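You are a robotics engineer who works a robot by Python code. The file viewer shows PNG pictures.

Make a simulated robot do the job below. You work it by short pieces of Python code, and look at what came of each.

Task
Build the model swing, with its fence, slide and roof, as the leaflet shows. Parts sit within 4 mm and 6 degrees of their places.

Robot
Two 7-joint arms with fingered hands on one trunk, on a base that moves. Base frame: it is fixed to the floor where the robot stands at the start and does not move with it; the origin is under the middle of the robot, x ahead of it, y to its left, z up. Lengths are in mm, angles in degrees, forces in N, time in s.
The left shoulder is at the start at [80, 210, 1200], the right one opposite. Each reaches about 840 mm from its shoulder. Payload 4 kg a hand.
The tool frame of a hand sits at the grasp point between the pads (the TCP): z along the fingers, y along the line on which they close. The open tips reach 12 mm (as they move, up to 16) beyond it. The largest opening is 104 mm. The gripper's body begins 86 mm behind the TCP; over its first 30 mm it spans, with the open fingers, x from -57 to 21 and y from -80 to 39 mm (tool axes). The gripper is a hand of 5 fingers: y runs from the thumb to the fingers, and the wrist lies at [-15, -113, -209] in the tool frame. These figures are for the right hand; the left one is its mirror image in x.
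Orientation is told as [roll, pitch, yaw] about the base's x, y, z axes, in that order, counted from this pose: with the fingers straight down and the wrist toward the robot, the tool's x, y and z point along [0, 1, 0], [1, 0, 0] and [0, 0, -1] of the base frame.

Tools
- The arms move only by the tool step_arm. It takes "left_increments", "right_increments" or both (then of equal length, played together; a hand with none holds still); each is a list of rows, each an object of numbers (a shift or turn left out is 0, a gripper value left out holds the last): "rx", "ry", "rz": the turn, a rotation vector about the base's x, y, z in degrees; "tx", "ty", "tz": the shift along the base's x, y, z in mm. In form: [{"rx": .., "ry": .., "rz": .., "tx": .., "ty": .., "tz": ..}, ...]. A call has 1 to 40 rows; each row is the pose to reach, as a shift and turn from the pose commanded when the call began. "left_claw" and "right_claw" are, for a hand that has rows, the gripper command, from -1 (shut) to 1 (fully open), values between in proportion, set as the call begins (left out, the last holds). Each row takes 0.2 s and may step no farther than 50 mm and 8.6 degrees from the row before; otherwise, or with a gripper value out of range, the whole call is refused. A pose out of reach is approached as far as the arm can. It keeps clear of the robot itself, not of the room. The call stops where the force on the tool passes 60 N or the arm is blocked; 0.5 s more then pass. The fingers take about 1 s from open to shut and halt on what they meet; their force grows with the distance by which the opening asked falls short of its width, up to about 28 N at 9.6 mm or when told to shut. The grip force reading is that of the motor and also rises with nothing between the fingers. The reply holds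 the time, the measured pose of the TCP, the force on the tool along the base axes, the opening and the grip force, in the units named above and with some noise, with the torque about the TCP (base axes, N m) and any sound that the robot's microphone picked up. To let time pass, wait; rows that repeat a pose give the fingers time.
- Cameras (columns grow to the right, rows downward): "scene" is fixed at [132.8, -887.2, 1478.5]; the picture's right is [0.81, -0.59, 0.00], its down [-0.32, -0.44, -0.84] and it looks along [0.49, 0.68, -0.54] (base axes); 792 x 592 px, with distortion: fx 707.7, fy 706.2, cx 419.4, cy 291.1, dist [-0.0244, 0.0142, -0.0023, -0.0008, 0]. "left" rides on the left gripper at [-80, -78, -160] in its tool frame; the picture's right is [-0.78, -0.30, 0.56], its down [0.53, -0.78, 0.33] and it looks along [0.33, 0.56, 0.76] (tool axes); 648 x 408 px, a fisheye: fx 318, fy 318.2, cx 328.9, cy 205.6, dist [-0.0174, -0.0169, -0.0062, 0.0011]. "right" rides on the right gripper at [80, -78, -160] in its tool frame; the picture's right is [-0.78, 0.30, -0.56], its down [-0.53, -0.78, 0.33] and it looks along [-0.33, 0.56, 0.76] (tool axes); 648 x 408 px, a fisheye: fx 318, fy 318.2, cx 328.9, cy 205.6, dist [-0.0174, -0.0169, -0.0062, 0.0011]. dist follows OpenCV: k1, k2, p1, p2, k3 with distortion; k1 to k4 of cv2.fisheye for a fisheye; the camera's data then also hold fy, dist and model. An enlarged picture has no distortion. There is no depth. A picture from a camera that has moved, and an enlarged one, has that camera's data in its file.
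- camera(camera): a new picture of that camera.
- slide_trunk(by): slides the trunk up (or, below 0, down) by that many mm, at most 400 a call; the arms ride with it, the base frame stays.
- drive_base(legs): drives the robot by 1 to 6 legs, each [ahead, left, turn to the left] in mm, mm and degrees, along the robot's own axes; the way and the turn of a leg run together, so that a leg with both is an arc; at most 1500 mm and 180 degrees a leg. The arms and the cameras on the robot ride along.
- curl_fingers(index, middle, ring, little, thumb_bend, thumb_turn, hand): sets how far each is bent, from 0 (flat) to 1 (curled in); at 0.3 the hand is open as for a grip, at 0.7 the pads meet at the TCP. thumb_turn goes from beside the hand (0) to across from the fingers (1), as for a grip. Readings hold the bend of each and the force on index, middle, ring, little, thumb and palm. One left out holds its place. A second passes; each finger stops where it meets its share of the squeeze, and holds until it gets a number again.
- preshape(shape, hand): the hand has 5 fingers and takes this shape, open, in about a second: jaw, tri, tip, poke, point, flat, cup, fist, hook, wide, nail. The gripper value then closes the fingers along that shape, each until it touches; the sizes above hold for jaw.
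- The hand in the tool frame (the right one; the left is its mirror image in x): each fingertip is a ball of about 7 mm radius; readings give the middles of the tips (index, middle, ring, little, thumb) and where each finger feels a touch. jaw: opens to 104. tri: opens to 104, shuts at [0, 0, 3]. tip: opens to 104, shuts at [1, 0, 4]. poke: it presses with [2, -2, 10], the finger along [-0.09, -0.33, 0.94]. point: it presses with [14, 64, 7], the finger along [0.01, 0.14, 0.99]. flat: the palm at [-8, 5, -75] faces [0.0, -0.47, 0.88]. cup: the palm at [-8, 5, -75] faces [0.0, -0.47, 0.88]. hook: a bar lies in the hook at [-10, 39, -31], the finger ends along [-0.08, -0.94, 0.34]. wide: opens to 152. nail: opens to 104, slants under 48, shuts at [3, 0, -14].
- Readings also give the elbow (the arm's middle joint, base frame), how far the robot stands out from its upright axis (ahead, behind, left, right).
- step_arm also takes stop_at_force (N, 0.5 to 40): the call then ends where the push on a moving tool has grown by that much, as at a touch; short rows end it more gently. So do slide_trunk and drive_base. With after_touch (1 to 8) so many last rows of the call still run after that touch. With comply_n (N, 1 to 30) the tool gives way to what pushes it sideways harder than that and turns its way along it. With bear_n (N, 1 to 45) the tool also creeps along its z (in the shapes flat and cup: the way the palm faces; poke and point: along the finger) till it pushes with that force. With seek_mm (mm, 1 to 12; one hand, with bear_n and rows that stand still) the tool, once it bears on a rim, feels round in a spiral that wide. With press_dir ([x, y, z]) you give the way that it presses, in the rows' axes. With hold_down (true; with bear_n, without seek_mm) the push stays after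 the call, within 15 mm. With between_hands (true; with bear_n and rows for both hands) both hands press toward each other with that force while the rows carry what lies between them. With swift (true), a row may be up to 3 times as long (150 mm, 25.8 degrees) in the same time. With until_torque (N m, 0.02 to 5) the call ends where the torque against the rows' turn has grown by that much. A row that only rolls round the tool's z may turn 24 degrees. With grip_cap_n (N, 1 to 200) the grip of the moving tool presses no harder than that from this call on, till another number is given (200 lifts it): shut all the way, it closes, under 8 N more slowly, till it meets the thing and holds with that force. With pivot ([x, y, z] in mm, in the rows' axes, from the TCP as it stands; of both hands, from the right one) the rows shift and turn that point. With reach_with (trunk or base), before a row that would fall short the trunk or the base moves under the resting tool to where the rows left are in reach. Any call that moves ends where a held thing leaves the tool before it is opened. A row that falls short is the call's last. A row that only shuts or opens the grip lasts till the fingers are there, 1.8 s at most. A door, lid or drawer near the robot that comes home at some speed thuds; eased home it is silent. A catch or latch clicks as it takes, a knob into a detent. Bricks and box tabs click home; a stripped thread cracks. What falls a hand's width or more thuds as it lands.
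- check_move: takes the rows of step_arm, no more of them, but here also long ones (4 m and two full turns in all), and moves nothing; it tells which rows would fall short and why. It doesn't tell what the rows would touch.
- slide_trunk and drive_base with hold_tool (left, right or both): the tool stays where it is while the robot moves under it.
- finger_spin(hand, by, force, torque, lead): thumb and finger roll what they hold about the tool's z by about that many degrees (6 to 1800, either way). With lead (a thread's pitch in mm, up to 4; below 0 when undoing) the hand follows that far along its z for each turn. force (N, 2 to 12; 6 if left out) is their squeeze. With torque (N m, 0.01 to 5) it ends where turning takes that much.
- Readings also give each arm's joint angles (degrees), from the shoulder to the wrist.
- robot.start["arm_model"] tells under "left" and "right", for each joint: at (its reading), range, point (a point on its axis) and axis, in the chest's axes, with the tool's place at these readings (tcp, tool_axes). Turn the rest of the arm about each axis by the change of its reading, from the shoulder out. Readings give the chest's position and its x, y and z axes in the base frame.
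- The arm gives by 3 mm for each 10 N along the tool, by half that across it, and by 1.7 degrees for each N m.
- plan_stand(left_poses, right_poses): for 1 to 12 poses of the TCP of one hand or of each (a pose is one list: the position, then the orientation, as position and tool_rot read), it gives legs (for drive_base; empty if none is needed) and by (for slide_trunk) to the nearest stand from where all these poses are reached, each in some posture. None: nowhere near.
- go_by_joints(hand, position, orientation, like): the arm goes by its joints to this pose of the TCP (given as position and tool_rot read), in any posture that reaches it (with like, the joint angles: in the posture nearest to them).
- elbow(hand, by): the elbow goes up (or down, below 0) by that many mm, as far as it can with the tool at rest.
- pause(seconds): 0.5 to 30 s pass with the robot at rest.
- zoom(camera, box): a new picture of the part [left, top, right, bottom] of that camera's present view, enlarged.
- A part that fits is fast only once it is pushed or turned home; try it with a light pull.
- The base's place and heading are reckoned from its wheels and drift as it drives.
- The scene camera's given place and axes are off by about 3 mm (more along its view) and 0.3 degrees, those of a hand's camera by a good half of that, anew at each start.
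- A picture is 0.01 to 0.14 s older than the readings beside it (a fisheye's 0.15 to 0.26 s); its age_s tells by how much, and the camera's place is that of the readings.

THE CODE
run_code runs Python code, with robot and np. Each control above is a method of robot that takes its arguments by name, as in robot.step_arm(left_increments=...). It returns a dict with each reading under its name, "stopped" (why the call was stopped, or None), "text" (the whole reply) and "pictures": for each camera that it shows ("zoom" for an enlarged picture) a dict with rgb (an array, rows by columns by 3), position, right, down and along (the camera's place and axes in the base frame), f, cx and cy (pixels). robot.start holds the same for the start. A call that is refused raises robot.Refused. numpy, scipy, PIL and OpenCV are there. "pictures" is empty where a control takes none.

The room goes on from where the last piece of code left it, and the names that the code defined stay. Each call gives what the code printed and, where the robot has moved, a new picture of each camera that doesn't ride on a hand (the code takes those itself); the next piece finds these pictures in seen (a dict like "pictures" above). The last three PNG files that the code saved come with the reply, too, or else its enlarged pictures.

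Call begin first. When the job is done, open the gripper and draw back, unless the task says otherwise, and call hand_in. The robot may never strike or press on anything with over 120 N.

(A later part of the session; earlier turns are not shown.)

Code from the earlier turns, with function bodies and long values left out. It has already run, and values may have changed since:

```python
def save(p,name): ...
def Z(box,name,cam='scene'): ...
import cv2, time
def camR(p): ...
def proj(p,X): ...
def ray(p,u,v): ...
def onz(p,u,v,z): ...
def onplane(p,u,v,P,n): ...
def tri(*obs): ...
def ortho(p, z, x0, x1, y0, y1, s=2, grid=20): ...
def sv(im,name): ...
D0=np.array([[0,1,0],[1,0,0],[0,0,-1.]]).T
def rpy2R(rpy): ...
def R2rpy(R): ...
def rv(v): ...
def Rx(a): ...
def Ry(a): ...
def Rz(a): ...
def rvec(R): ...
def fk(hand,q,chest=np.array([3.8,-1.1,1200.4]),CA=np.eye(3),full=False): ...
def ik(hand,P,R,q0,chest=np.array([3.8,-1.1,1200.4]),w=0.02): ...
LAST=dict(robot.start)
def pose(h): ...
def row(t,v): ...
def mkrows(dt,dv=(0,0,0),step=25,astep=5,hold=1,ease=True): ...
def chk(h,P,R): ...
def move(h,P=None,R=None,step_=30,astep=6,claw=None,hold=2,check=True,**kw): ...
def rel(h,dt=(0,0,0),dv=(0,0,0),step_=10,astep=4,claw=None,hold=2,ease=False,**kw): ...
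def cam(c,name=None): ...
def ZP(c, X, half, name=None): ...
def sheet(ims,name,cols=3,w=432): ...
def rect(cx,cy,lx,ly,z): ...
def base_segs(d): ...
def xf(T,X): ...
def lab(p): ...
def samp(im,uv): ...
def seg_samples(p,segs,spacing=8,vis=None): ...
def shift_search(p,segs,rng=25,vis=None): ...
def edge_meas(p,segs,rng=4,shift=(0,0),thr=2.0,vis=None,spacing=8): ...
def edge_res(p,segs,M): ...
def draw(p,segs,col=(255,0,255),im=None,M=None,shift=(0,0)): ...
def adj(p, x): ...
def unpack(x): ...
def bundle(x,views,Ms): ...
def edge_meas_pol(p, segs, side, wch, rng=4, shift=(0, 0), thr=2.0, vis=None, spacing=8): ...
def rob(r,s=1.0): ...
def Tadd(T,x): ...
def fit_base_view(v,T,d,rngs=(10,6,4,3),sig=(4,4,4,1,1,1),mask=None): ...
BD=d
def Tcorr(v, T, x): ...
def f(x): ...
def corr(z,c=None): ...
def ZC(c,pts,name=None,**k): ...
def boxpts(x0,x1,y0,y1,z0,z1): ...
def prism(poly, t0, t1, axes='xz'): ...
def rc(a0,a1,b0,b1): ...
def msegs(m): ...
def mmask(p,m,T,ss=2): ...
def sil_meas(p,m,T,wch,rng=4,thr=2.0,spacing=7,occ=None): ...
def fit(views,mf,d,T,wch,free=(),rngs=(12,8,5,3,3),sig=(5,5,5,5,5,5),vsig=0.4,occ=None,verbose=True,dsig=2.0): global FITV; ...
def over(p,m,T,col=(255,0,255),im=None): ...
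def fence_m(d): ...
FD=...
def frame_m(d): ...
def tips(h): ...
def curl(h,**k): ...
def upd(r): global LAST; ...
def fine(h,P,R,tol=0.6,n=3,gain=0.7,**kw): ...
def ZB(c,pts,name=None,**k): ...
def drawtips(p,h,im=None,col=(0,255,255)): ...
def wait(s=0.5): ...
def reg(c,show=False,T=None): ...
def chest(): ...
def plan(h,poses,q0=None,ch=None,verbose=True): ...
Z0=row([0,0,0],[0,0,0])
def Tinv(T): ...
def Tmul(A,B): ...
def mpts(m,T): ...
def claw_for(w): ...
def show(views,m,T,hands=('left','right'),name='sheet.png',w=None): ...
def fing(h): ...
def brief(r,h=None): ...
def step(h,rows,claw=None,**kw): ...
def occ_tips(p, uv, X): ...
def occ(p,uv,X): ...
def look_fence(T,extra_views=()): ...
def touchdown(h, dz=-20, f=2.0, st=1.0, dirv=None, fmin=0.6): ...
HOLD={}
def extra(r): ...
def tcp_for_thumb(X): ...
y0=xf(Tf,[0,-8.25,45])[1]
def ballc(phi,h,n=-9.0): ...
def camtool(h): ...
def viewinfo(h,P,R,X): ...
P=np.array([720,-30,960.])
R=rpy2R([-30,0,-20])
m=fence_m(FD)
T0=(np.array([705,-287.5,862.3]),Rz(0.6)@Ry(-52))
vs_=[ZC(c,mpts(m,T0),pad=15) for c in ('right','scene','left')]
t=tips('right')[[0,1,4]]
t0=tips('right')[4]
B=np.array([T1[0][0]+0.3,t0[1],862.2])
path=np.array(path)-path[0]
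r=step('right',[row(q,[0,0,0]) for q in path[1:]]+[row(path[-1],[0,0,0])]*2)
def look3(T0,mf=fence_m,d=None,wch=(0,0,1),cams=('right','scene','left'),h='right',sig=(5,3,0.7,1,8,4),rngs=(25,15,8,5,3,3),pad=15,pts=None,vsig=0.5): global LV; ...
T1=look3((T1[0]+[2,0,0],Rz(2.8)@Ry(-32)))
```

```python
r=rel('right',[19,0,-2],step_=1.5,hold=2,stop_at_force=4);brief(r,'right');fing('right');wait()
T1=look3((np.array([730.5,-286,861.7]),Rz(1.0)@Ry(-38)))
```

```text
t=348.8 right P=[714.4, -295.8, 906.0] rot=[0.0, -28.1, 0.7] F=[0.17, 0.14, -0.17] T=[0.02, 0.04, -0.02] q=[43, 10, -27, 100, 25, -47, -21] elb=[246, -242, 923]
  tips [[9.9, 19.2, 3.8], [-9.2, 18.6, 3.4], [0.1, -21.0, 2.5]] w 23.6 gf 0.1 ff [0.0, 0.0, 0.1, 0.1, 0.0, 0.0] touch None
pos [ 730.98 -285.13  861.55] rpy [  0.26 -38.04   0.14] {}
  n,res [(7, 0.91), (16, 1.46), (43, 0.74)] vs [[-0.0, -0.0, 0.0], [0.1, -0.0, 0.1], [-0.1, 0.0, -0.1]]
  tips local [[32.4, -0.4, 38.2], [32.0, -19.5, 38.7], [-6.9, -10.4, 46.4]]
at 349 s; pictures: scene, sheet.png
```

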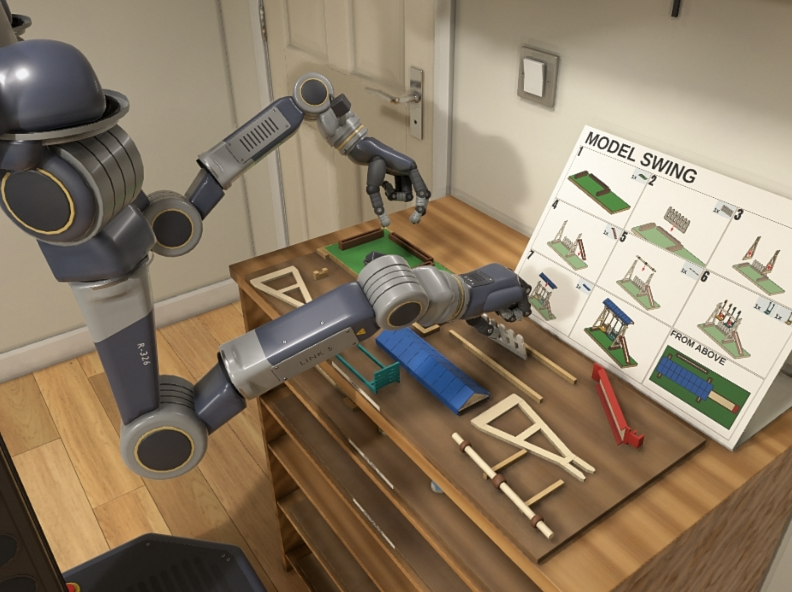

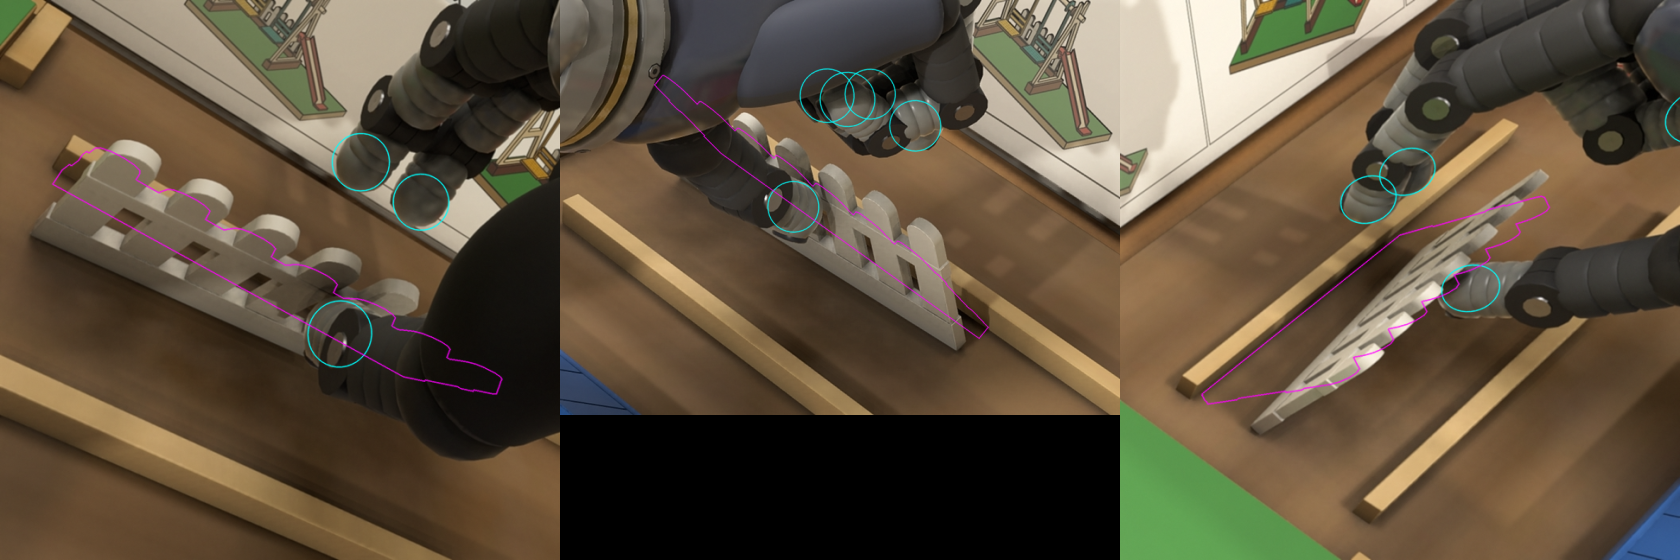

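```python
T1,_=fit(LV,fence_m,FD,(np.array([719,-285.5,861.5]),Rz(5)@Ry(-19)),[0,0,1],rngs=(25,15,8,5,3,3),sig=(5,3,0.7,1,8,4),vsig=0.5,occ=occ)
t=tips('right')[[0,1,4]];print('  tips local',((t-T1[0])@T1[1]).round(1).tolist());show(LV,fence_m(FD),T1)
```

```text
pos [ 717.55 -285.88  860.81] rpy [  0.11 -18.12   4.88] {}
  n,res [(126, 0.34), (101, 0.31), (101, 0.25)] vs [[-0.4, 0.1, -0.0], [0.2, -0.1, 0.2], [0.2, 0.0, 0.2]]
  tips local [[30.4, -1.0, 43.5], [28.4, -20.0, 44.3], [-10.0, -8.1, 38.0]]
at 349 s; pictures: sheet.png
```

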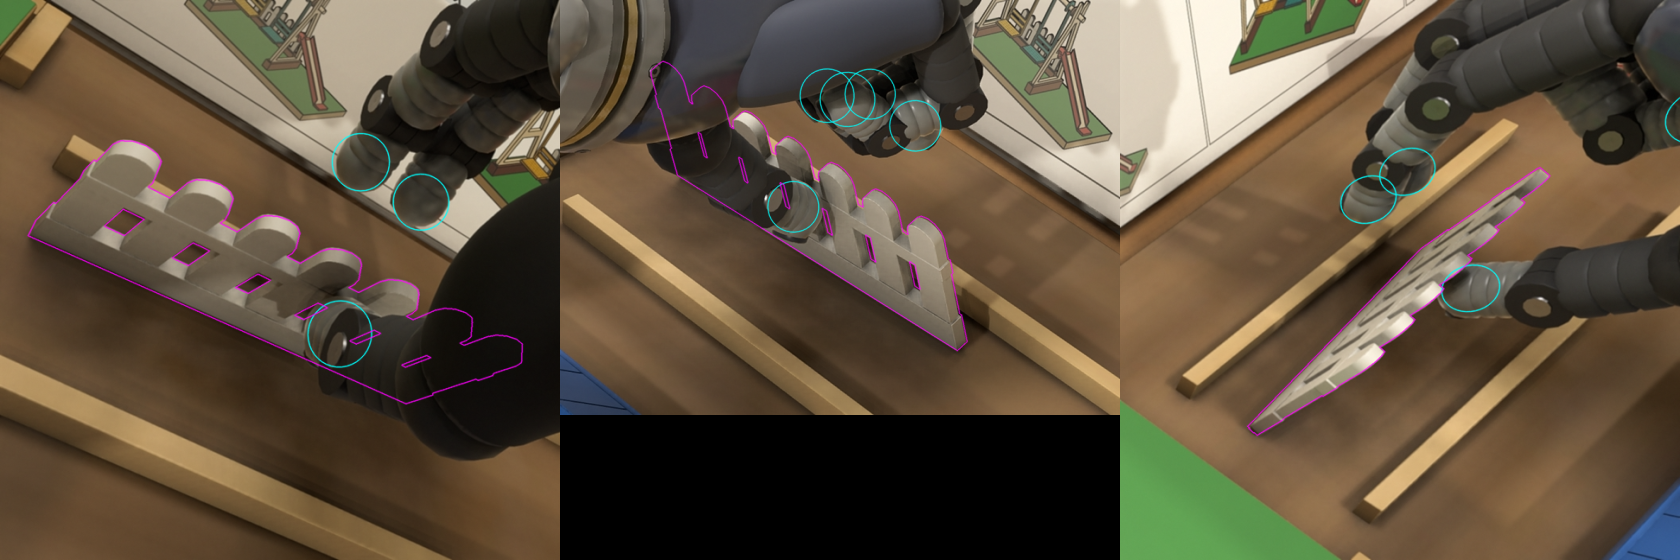

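```python
P,R=pose('right');thw=tips('right')[4]
Rn=rpy2R([0,-14,4.9]);piv=thw-P
r=step('right',mkrows([0,0,0],rvec(Rn@R.T),5,2,1,False),pivot=piv.tolist());brief(r,'right');print(tips('right')[4]-thw)
yv=pose('right')[1][:,1]
for w,b in ((16,3.5),(9,3.0)):
    r=step('right',mkrows(-b*yv,(0,0,0),2,2,3,False),claw=claw_for(w));fing('right');print(tips('right')[4]-thw)
wait()
T1=look3(T1)
```

```text
t=351.3 right P=[717.6, -295.1, 902.3] rot=[-0.2, -13.9, 5.1] F=[0.5, -0.1, 0.4] T=[-0.02, 0.01, 0.0] q=[42, 23, -30, 96, 24, -65, -14] elb=[295, -285, 936]
[ 0.93 -0.89  1.02]
  tips [[8.2, 15.5, 4.2], [-9.0, 14.5, 4.1], [0.3, -16.1, 2.6]] w 14.8 gf 0.0 ff [0.1, 0.0, 0.0, 0.0, 0.0, 0.1] touch None
[1.29 0.76 0.88]
  tips [[8.6, 9.1, 3.1], [-9.2, 9.3, 2.7], [1.5, -6.1, 0.5]] w 10.1 gf 3.7 ff [1.8, 0.8, 0.0, 0.1, 3.0, 0.0] touch [[7.9, 3.0, 2.8], [-8.4, 3.0, 3.8], None, None, [0.9, -1.0, 2.7]]
[8.64 0.67 5.23]
pos [ 718.76 -285.22  860.86] rpy [  0.13 -12.31   5.74] {}
  n,res [(109, 0.33), (139, 0.34), (80, 0.15)] vs [[-0.4, -0.1, -0.6], [0.2, 0.1, 0.4], [0.2, -0.0, 0.1]]
  tips local [[8.1, 0.7, 39.3], [9.8, -16.7, 39.2], [-9.7, -9.2, 39.7]]
at 354 s; pictures: scene, sheet.png
```

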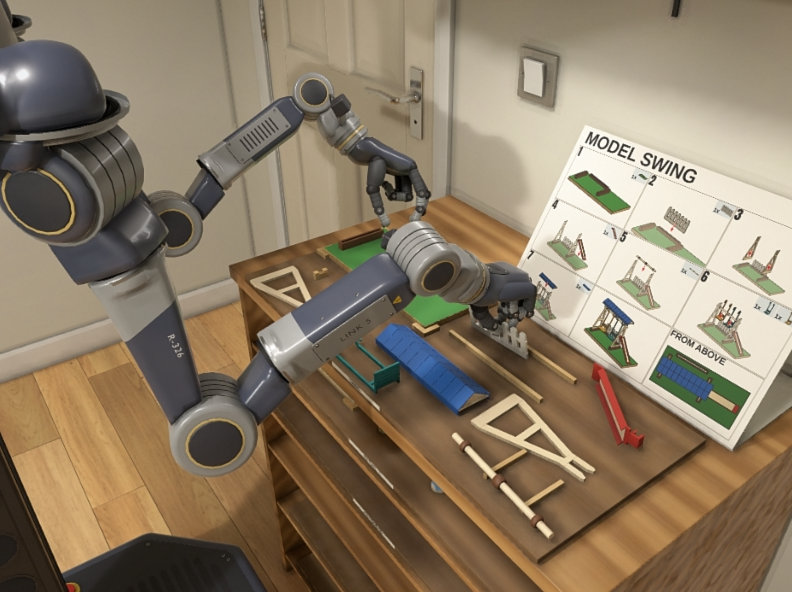

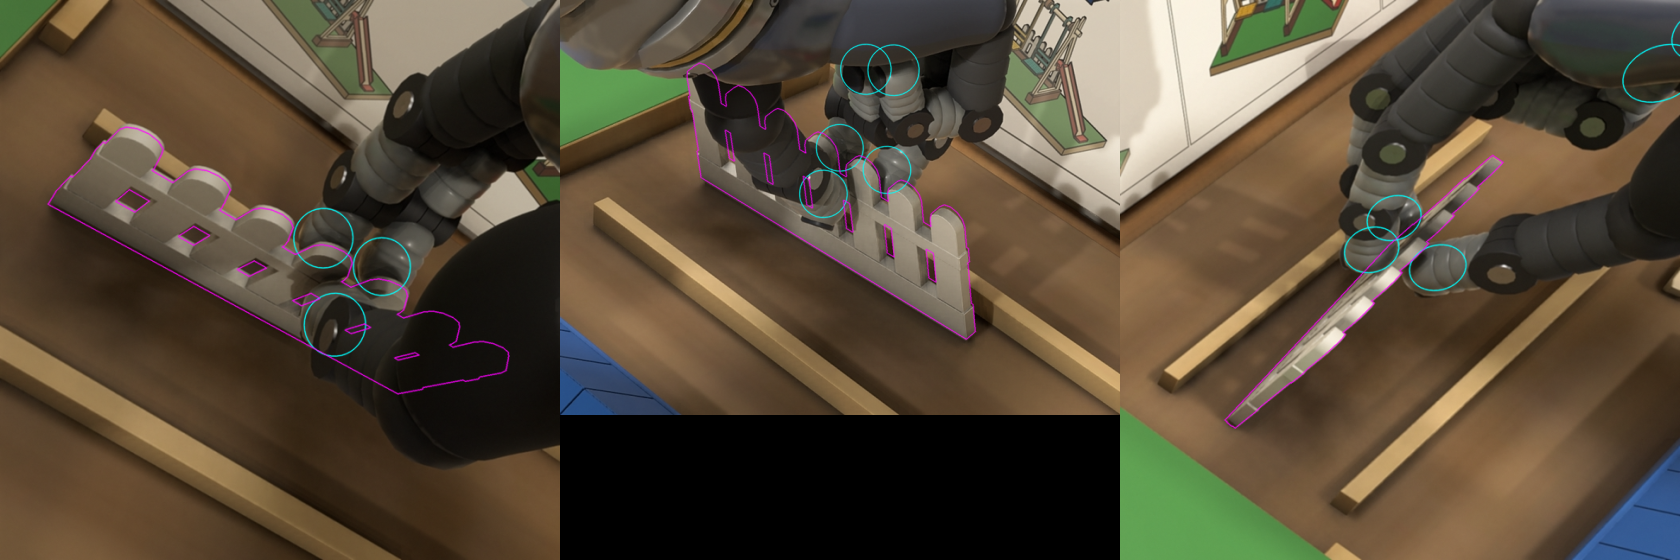

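```python
r=step('right',[Z0]*5,claw=-1,grip_cap_n=7);fing('right');HOLD['right']=True
r=rel('right',[0,0,12],step_=3,hold=2);fing('right');wait()
T1=look3((T1[0]+[0,0,12],T1[1]),sig=(4,4,4,5,8,5))
GR=Tmul(Tinv(pose('right')),T1);print(GR[0],rvec(GR[1]@D0))
```

```text
tips [[8.6, 7.9, 4.2], [-9.5, 8.8, 3.3], [0.4, -7.1, 1.6]] w 4.4 gf 7.4 ff [2.5, 1.6, 0.0, 0.0, 4.1, 0.0] touch [[8.4, 2.1, 3.7], [-9.4, 3.0, 4.2], None, None, [0.9, 0.0, 4.1]]
  tips [[8.6, 7.9, 4.2], [-9.5, 8.8, 3.3], [0.4, -7.1, 1.6]] w 4.3 gf 7.3 ff [2.2, 1.6, 0.0, 0.0, 3.8, 0.1] touch [[9.0, 2.0, 3.8], [-9.1, 3.7, 3.8], None, None, [1.8, -0.6, 3.8]]
pos [ 718.02 -286.06  872.47] rpy [ -1.38 -11.88   7.77] {}
  n,res [(110, 0.31), (147, 0.4), (78, 0.17)] vs [[-0.7, -0.1, -0.7], [0.4, 0.1, 0.6], [0.3, -0.0, 0.1]]
  tips local [[7.0, -1.8, 35.6], [7.0, -20.0, 36.4], [-8.4, -9.3, 37.6]]
[ 9.8  -0.5  39.53] [ 2.08 -0.46 -2.73]
at 357 s; pictures: scene, sheet.png
```

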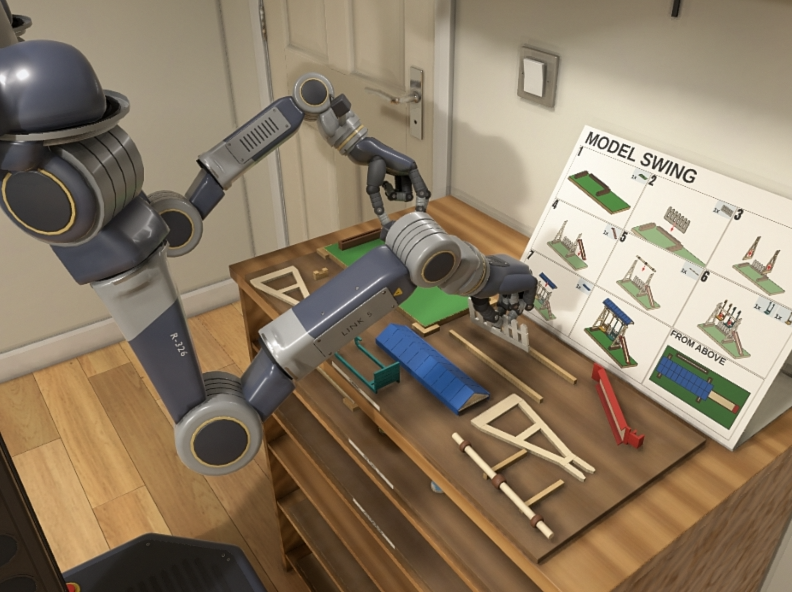

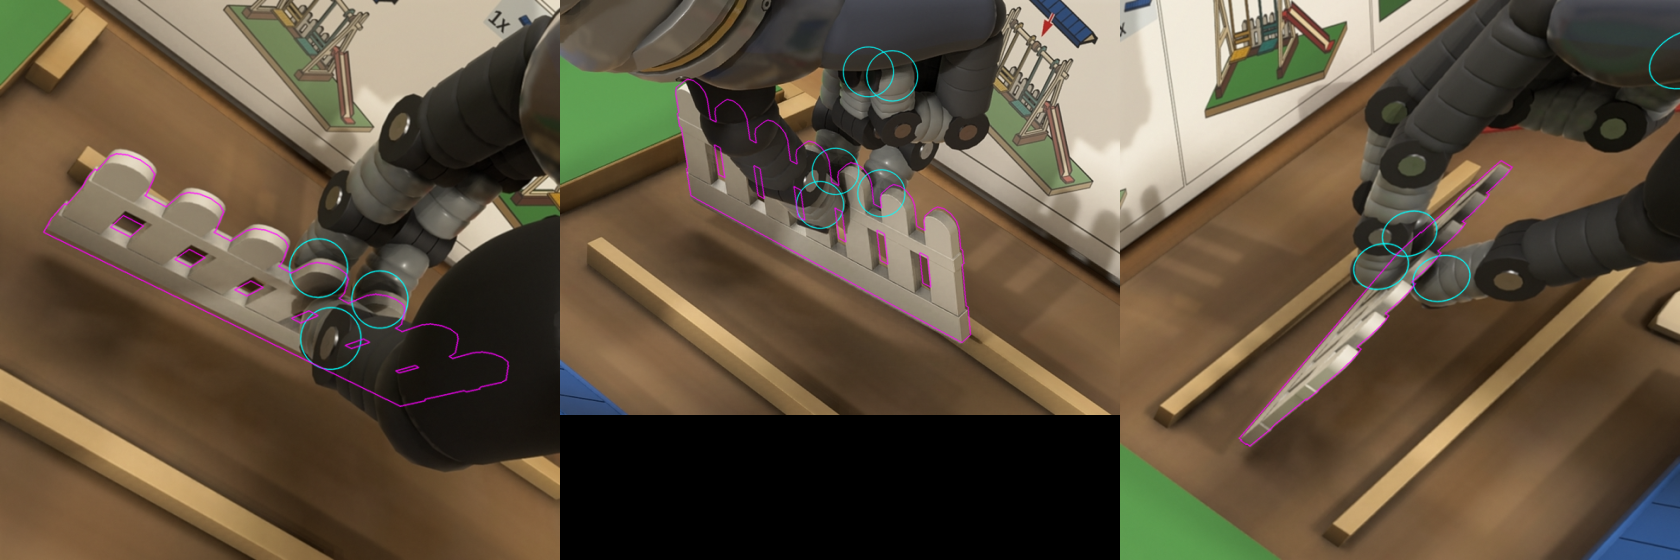

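```python
TB=(np.array([707.1,-2.3,871.6]),Rz(0.6))
def tcp_for(Tobj,G): return Tmul(Tobj,Tinv(G))
FT=Tmul(TB,(np.array([BD['fx'],0,0]),np.eye(3)))
def up(T,dz): return (T[0]+[0,0,dz],T[1])
move('left',[700,120,1020],rpy2R([-30,0,-20]),hold=0);move('left',[750,230,970],rpy2R([-35,0,-20]))
rel('right',[-15,0,60],step_=12,ease=True);fing('right')
P,R=tcp_for(up(FT,65),GR);plan('right',[(P,R)]);move('right',P,R,step_=20);fing('right')
P,R=tcp_for(up(FT,25),GR);move('right',P,R,step_=10);wait();fine('right',P,R);wait();brief(LAST,'right');fing('right')
def rel_look(T0,mf,d,wch,cams,pts_extra,sig=(3,3,3,3,3,3),rngs=(12,8,5,3,3),pad=8,regrng=(8,5,3),objpts=None,maskobj=True):
    # each picture is first tied to the plate, then the part is fitted in the plate's frame
    m=mf(d);out=[]
    for c in cams:
        v=ZC(c,np.r_[mpts(m,T0) if objpts is None else xf(T0,objpts),xf(TB,pts_extra)],pad=pad)
        K=cv2.dilate(np.maximum.reduce([mmask(v,m,T0,1)]+[mmask(v,mm,TT,1) for mm,TT in PLACED]),np.ones((13,13),np.uint8))
        def vis(p,X,i):
            uv=proj(p,X);k=K[np.clip(uv[:,1].astype(int),0,K.shape[0]-1),np.clip(uv[:,0].astype(int),0,K.shape[1]-1)]
            return (k==0)&~occ(p,uv,X)
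        T1,M,e=fit_base_view(v,TB,BD,regrng,sig=(1.5,1.5,1.5,.15,.15,.15),mask=vis)
        print('  ',c,'plate seen off by',(T1[0]-TB[0]).round(2),rvec(T1[1]@TB[1].T).round(2),len(M),round(e,2))
        A=Tmul(TB,Tinv(T1));q=dict(v);q['position']=xf(A,v['position'])
        for k in('right','down','along'):q[k]=A[1]@v[k]
        q['A']=A;out.append(q)
    T1,_=fit(out,mf,d,T0,wch,rngs=rngs,sig=sig,vsig=0.2,occ=occ)
    ims=[over(v,m,T1,im=draw(v,xf(TB,base_segs(BD)),col=(0,255,255))) for v in out];n=len(ims);sheet(ims,'sheet.png',min(n,3),700 if n<3 else 560)
    global LV;LV=out
    return T1
PLACED=[]
FS=boxpts(40,62,-85,85,0,14)
T1=rel_look(Tmul(pose('right'),GR),fence_m,FD,[0,0,1],('right','left','scene'),FS)
E=Tmul(Tinv(FT),T1);print('in socket frame',E[0],rvec(E[1]))
```

```text
pose error [-1.1  2.   1.1] [-0.1  -0.28  0.  ]
  tips [[7.8, 5.0, 2.5], [-8.5, 7.2, 1.4], [-0.3, -2.2, 1.2]] w 4.1 gf 6.9 ff [0.9, 0.8, 0.0, 0.0, 4.7, 0.1] touch [[7.6, -1.1, 2.6], [-8.6, 1.2, 2.6], None, None, [-0.3, -2.2, 1.7]]
right [759. -12. 976.] err 0.0 path 0.0 q [ -4.  52. -35.  75.   5. -88.  39.] margin 27.0 elbow [ 455. -206. 1025.] wrist [ 637.  -24. 1181.]
  tips [[7.8, 5.0, 2.5], [-8.5, 7.2, 1.4], [-0.3, -2.2, 1.2]] w 4.1 gf 7.0 ff [0.8, 1.0, 0.0, 0.0, 4.7, 0.0] touch [[7.4, -1.5, 1.9], [-8.5, 0.7, 1.8], None, None, [-0.4, -2.8, 2.3]]
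  at [758.3 -12.9 936. ] [ 0.7 -2.1 -2.1] err [-0.58 -1.05 -0.04]
t=374.5 right P=[758.4, -12.9, 936.0] rot=[0.7, -2.1, -2.1] F=[-0.22, -0.06, -0.07] T=[0.02, 0.0, 0.02] q=[-3, 48, -37, 74, 4, -83, 40] elb=[439, -213, 1009]
  tips [[7.8, 5.0, 2.5], [-8.5, 7.2, 1.4], [-0.3, -2.2, 1.2]] w 4.1 gf 6.7 ff [0.8, 0.8, 0.0, 0.1, 4.7, 0.1] touch [[7.9, -1.0, 1.4], [-9.4, 0.5, 1.4], None, None, [-0.1, -3.4, 2.5]]
   right plate seen off by [-0.9  -1.01  1.  ] [-0.05  0.03  0.01] 155 0.29
   left plate seen off by [ 0.75 -0.78  0.73] [ 0.09 -0.03 -0.07] 144 0.28
   scene plate seen off by [-0.04 -0.14  0.27] [ 0.03  0.08 -0.02] 258 0.17
pos [759.06  -4.17 897.59] rpy [-0.81 -1.42  1.52] {}
  n,res [(22, 1.05), (22, 1.67), (57, 0.92)] vs [[0.1, 0.0, 0.0], [-0.1, 0.0, -0.0], [-0.0, -0.0, -0.0]]
in socket frame [-1.14 -2.41 25.99] [-0.8  -1.42  0.91]
at 375 s; pictures: scene, sheet.png
```

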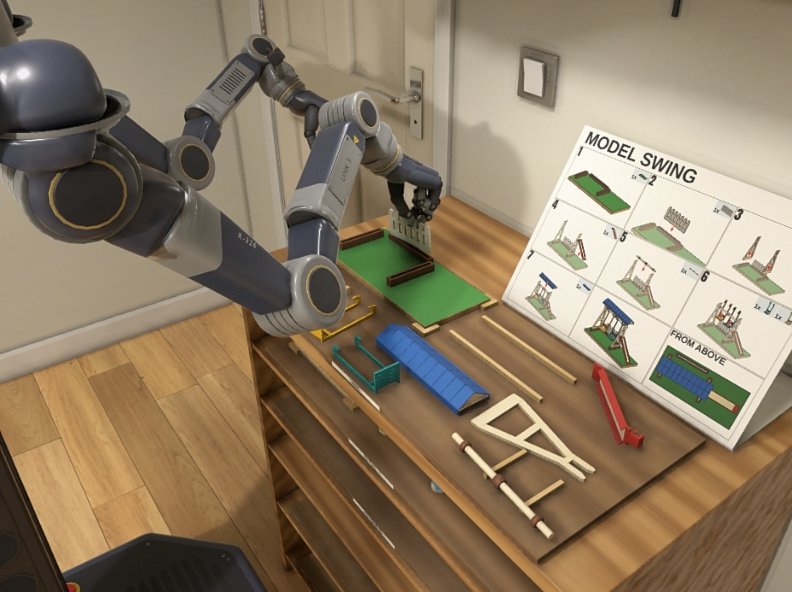

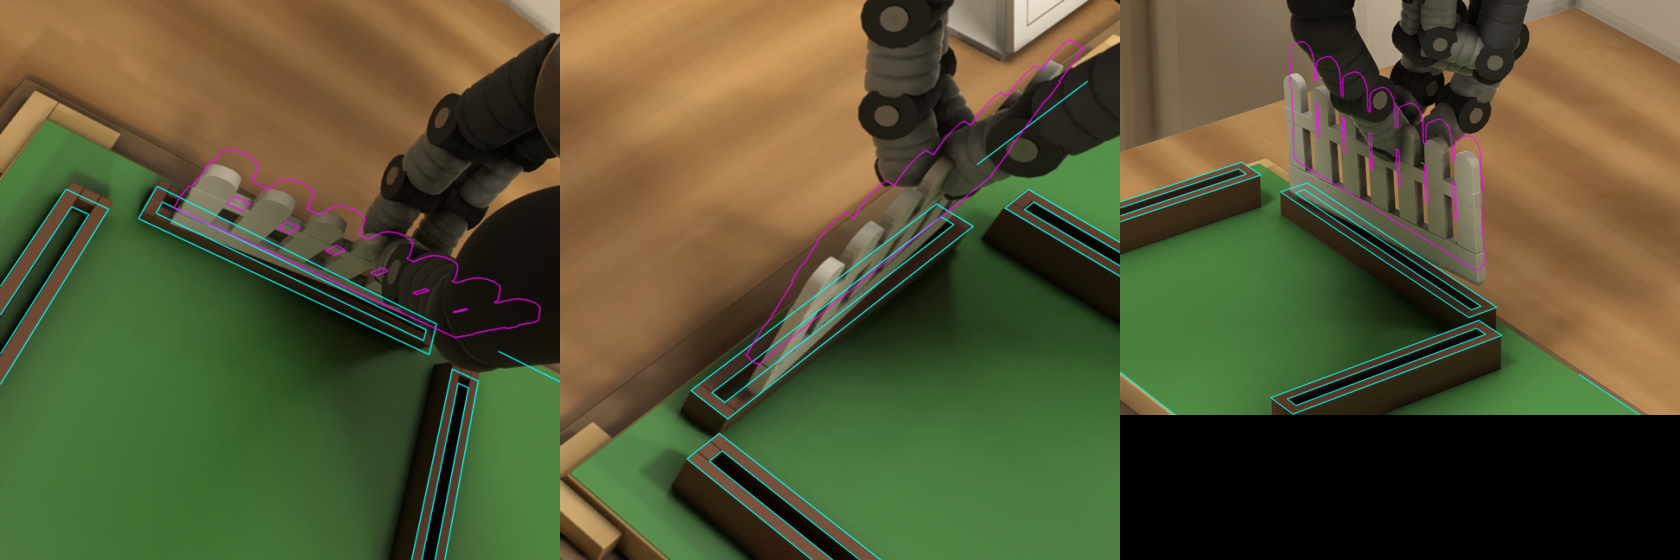

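```python
def multifit(views,mf,d,T0,wch,offs,sig=(5,5,5,6,6,6),rngs=(20,12,8,5,3),vsig=0.2):
    res=[]
    for o in offs:
        T,_=fit(views,mf,d,Tadd(T0,np.array(o,float)),wch,rngs=rngs,sig=sig,vsig=vsig,occ=occ,verbose=False)
        m=mf(d);sg=xf(T,msegs(m));sc=0
        for v in FITV:
            M=sil_meas(v,m,T,wch,3,occ=occ);sc+=np.exp(-0.5*edge_res(v,sg,M)**2).sum()
        res.append((sc,T))
    res.sort(key=lambda a:-a[0]);print([round(a[0]) for a in res])
    return fit(views,mf,d,res[0][1],wch,rngs=(5,3,3),sig=sig,vsig=vsig,occ=occ)[0]
T1=multifit(LV,fence_m,FD,up(FT,25),[0,0,1],[(0,-2,-5,-3,0,0),(-3,-2,-5,-3,0,5),(0,-2,-6,-3,-5,5),(-3,-2,-4,0,5,3)])
E=Tmul(Tinv(FT),T1);print('in socket frame',E[0],rvec(E[1]));t=tips('right')[[0,1,4]];print('  tips local',((t-T1[0])@T1[1]).round(1).tolist())
show(LV,fence_m(FD),T1,())
```

```text
[178, 176, 175, 128]
pos [757.19  -6.32 888.6 ] rpy [-4.25 -0.29  3.34] {}
  n,res [(55, 0.92), (72, 0.16), (168, 0.43)] vs [[0.1, 0.1, 0.0], [-0.2, -0.0, -0.0], [0.1, -0.0, 0.0]]
in socket frame [-3.04 -4.54 17.  ] [-4.24 -0.39  2.72]
  tips local [[6.9, -2.7, 45.1], [7.5, -19.1, 44.8], [-1.1, -10.1, 45.5]]
at 375 s; pictures: sheet.png
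```

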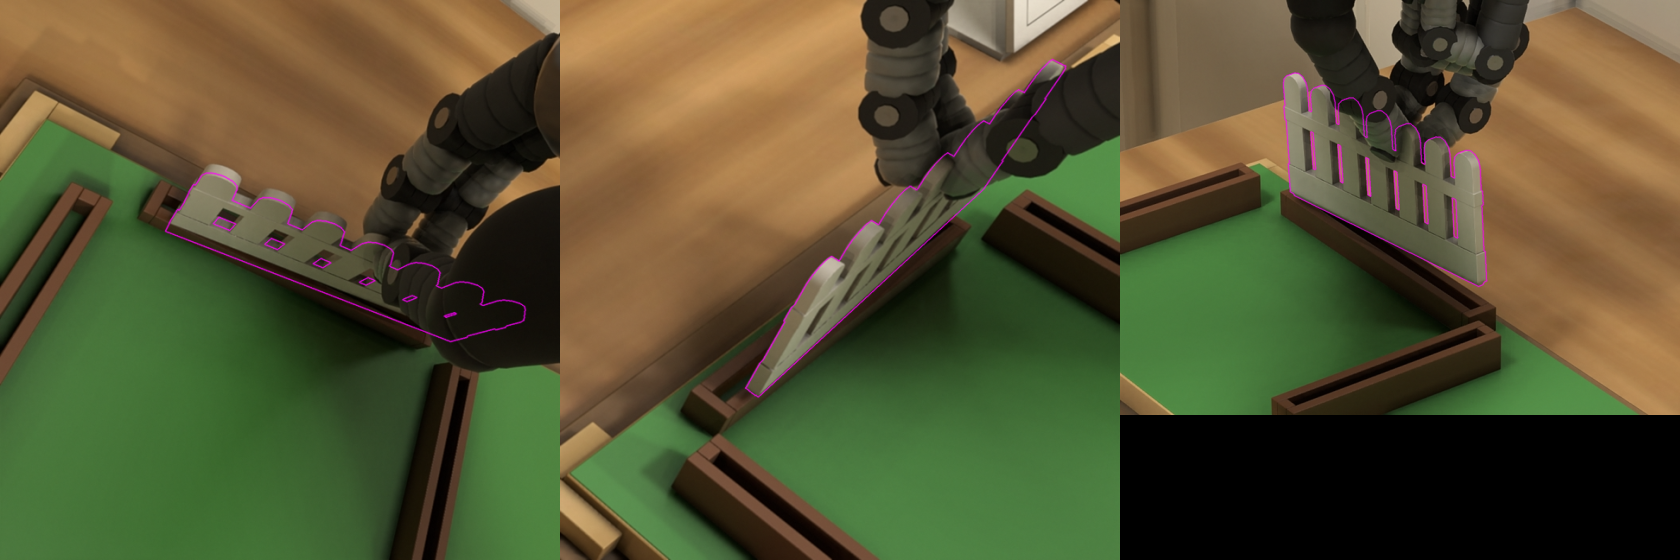

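```python
def correct(h,Tc,Tt,gain=1.0,st=2,ast=1.0,hold=3,**kw):
    P,R=pose(h);A=Tmul(Tt,Tinv(Tc));dP=xf(A,P)-P;dv=rvec(A[1])
    r=step(h,mkrows(gain*dP,gain*dv,st,ast,hold,False),**kw);wait()
    P2,R2=pose(h);B_=Tmul((P2,R2),Tinv((P,R)));return Tmul(B_,Tc)
def insock(T,T0):
    E=Tmul(Tinv(T0),T);print('  in target frame',E[0].round(2),rvec(E[1]).round(2));return E
Tp=correct('right',T1,up(FT,14));fing('right');insock(Tp,FT)
T1=rel_look(Tp,fence_m,FD,[0,0,1],('right','left','scene'),FS);insock(T1,FT);
```

```text
tips [[7.8, 5.0, 2.5], [-8.5, 7.2, 1.4], [-0.3, -2.2, 1.2]] w 4.1 gf 6.9 ff [0.8, 1.0, 0.0, 0.0, 4.8, 0.0] touch [[8.1, -1.3, 1.9], [-8.8, 0.2, 2.4], None, None, [0.0, -2.7, 2.6]]
  in target frame [ 1.06  0.49 13.5 ] [-0.21  0.03 -0.15]
   right plate seen off by [ 0.33 -0.73  1.28] [ 0.03  0.06 -0.11] 148 0.24
   left plate seen off by [ 0.85 -1.1   0.48] [ 0.06  0.02 -0.08] 130 0.29
   scene plate seen off by [-0.01 -0.03  0.25] [0.03 0.13 0.04] 234 0.12
pos [760.26  -1.87 885.33] rpy [-0.32 -0.08  0.33] {}
  n,res [(91, 0.31), (75, 0.2), (136, 0.4)] vs [[-0.0, 0.0, 0.0], [-0.0, 0.0, -0.0], [0.1, -0.0, 0.0]]
  in target frame [ 0.07 -0.12 13.73] [-0.32 -0.08 -0.27]
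at 377 s; pictures: scene, sheet.png
```

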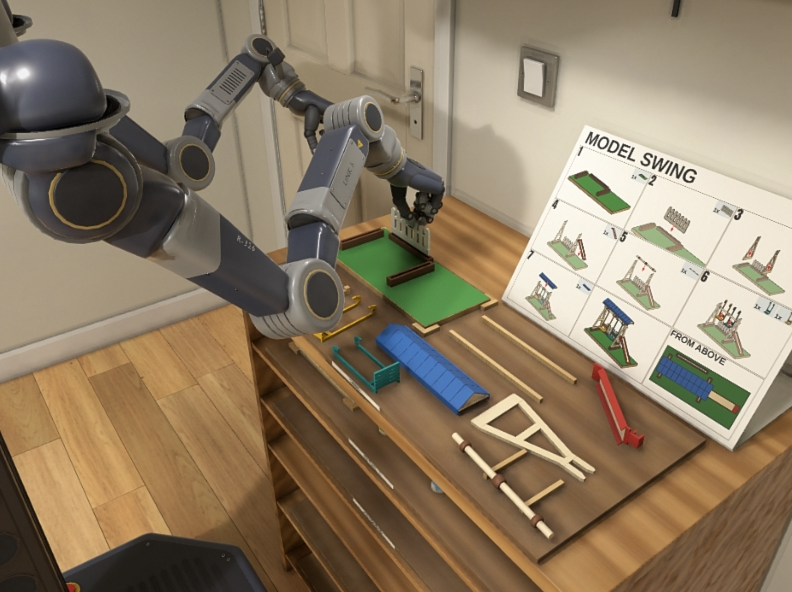

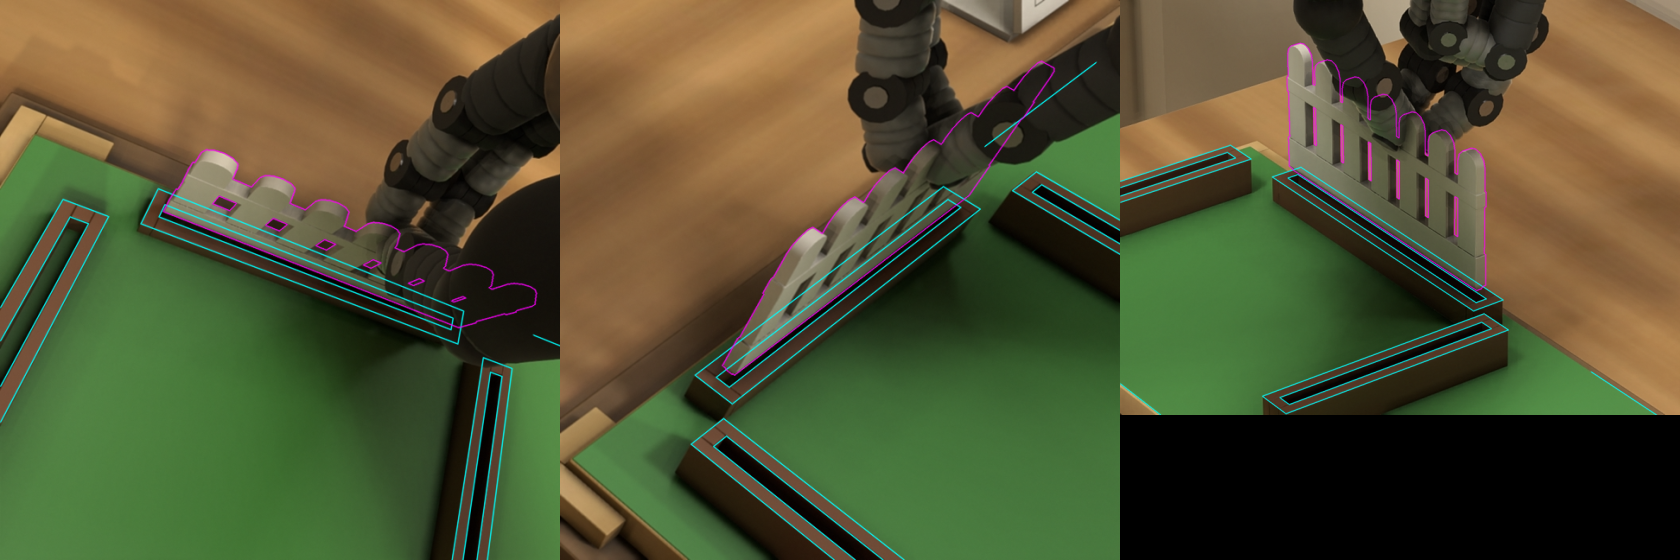

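```python
GR=Tmul(Tinv(pose('right')),T1)
r=rel('right',[0,0,-8],step_=1.0,hold=2,stop_at_force=3);brief(r,'right');fing('right');wait();brief(LAST,'right')
T1=rel_look(Tmul(pose('right'),GR),fence_m,FD,[0,0,1],('right','left','scene'),FS);insock(T1,FT);
```

```text
t=379.3 right P=[762.9, -11.2, 922.8] rot=[4.7, -1.4, -5.1] F=[-0.35, -0.23, -0.03] T=[0.01, 0.0, -0.01] q=[-3, 47, -35, 73, 4, -81, 44] elb=[436, -210, 998]
  tips [[7.7, 5.0, 3.2], [-8.5, 7.2, 1.4], [-0.3, -2.2, 1.2]] w 4.1 gf 7.0 ff [0.8, 0.9, 0.0, 0.0, 4.7, 0.1] touch [[8.1, -1.0, 1.6], [-8.4, 1.1, 2.2], None, None, [-1.3, -3.1, 1.5]]
t=379.8 right P=[762.8, -11.0, 923.1] rot=[4.7, -1.4, -5.1] F=[0.25, -0.02, -0.39] T=[-0.01, -0.01, -0.03] q=[-3, 47, -35, 73, 4, -81, 44] elb=[436, -210, 998]
   right plate seen off by [ 1.12 -0.56  1.46] [-0.08  0.02  0.03] 118 0.24
   left plate seen off by [ 0.8  -1.06  0.57] [0.02 0.01 0.01] 126 0.17
   scene plate seen off by [ 0.01 -0.11  0.23] [ 0.04  0.1  -0.01] 183 0.11
pos [760.72  -2.02 876.87] rpy [-1.02 -0.72  0.39] {}
  n,res [(97, 0.38), (74, 0.39), (109, 0.51)] vs [[-0.0, 0.1, 0.0], [-0.1, 0.0, -0.0], [0.1, -0.1, 0.0]]
  in target frame [ 0.54 -0.29  5.27] [-1.02 -0.72 -0.22]
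at 380 s; pictures: scene, sheet.png
```

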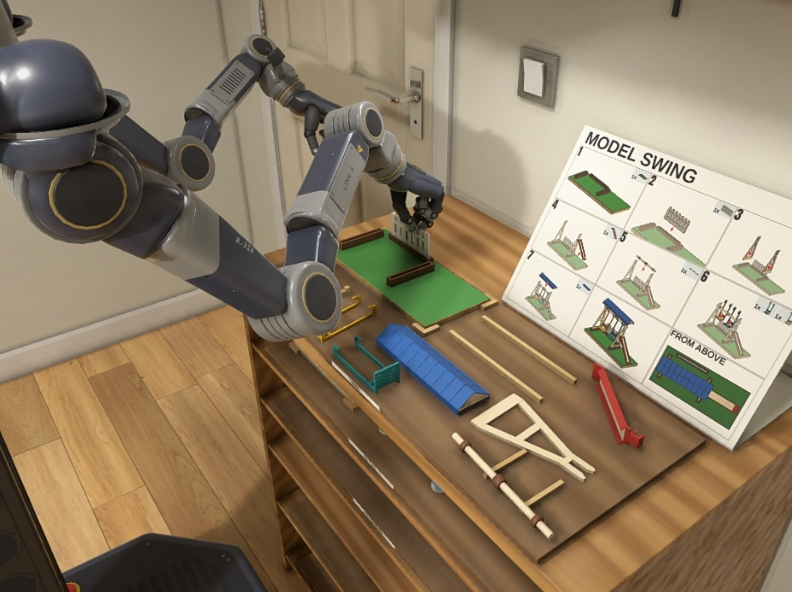

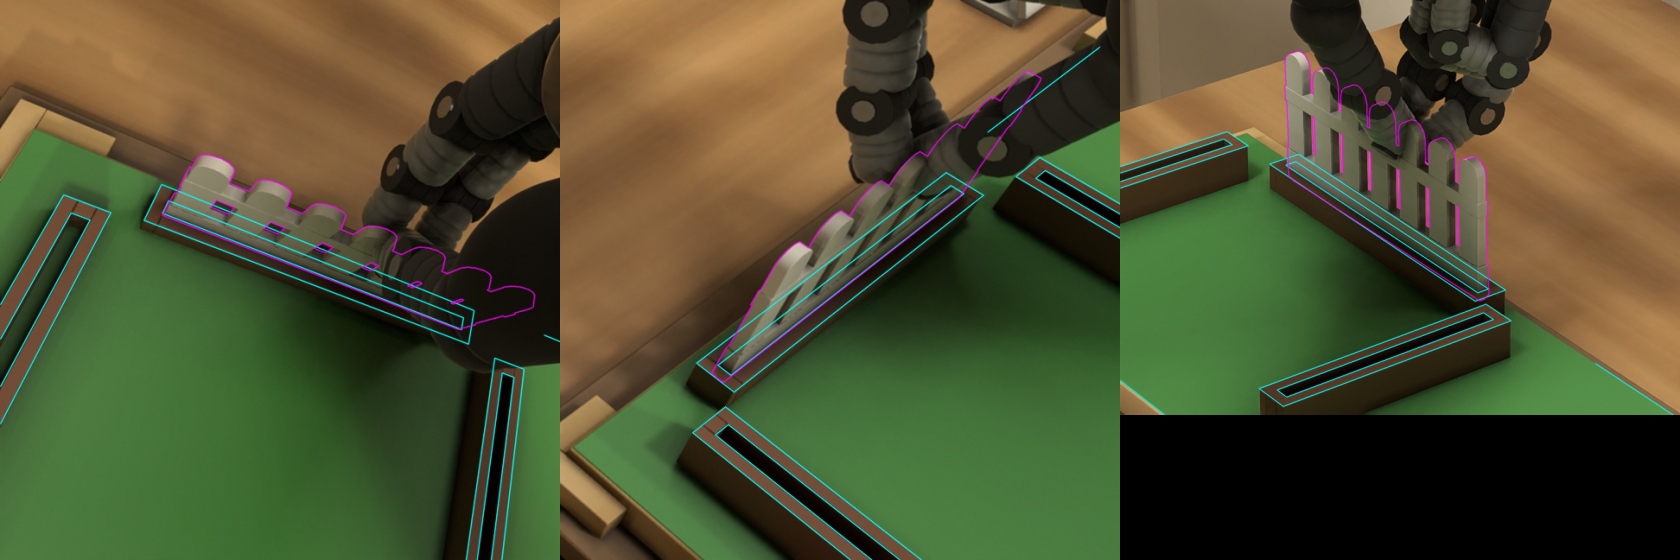

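```python
r=touchdown('right',-8,3.0,fmin=1.2);brief(r,'right');fing('right')
T1=rel_look(Tmul(pose('right'),GR),fence_m,FD,[0,0,1],('right','left','scene'),FS);insock(T1,FT)
r=step('right',[Z0]*6,claw=claw_for(22));fing('right');HOLD['right']=False;wait();brief(LAST,'right')
T1=rel_look(T1,fence_m,FD,[0,0,1],('right','left','scene'),FS);insock(T1,FT);
```

```text
! stopped in row 8 (right hand): the force on the tool changed
  ! stopped in row 4 (right hand): the force on the tool changed
  touchdown moved [ 0.5  0.3 -3.6] dF [ 0.33 -0.84  1.62]
t=385.3 right P=[763.3, -10.7, 919.5] rot=[4.7, -1.4, -5.1] F=[-0.19, -0.62, 1.72] T=[-0.01, 0.0, 0.02] q=[-3, 46, -35, 73, 3, -80, 44] elb=[433, -216, 999]
  tips [[7.9, 3.8, 2.8], [-9.6, 5.9, 2.8], [-0.3, -2.2, 1.2]] w 1.4 gf 7.2 ff [1.2, 2.1, 0.0, 0.0, 7.4, 0.0] touch [[7.9, -0.5, 2.7], [-9.8, -0.4, 3.1], None, None, [-1.2, -2.9, 4.4]]
   right plate seen off by [1.87 0.68 0.53] [-0.05  0.01  0.01] 116 0.23
   left plate seen off by [ 0.94 -1.21  0.46] [ 0.05  0.03 -0.03] 120 0.16
   scene plate seen off by [ 0.11 -0.03  0.18] [ 0.04  0.1  -0.01] 181 0.11
pos [762.16  -1.75 872.24] rpy [-0.12 -3.69  0.55] {}
  n,res [(78, 0.65), (63, 0.37), (80, 0.65)] vs [[-0.1, 0.1, -0.0], [-0.1, -0.0, -0.0], [0.2, -0.1, 0.1]]
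  in target frame [ 1.98 -0.02  0.64] [-0.13 -3.69 -0.06]
  tips [[9.0, 18.3, 3.8], [-8.3, 18.1, 4.5], [0.3, -19.5, 2.7]] w 22.2 gf 0.0 ff [0.1, 0.0, 0.1, 0.1, 0.1, 0.0] touch None
t=387.9 right P=[762.0, -11.1, 917.3] rot=[4.7, -1.4, -5.1] F=[0.12, 0.13, 0.24] T=[0.01, -0.02, -0.02] q=[-3, 46, -36, 73, 3, -80, 44] elb=[433, -216, 999]
   right plate seen off by [ 1.02 -0.04  1.02] [-0.07  0.02  0.  ] 100 0.2
   left plate seen off by [ 0.4  -1.1   0.59] [ 0.05  0.03 -0.01] 95 0.09
   scene plate seen off by [-0.39 -0.06  0.19] [ 0.05  0.1  -0.  ] 178 0.12
pos [762.23  -0.09 873.33] rpy [ 1.51 -2.88  0.3 ] {}
  n,res [(54, 0.85), (54, 0.89), (90, 1.11)] vs [[-0.1, 0.0, -0.0], [0.1, -0.0, 0.1], [-0.0, -0.0, -0.0]]
  in target frame [2.06 1.64 1.73] [ 1.5  -2.88 -0.26]
at 388 s; pictures: scene, sheet.png
```

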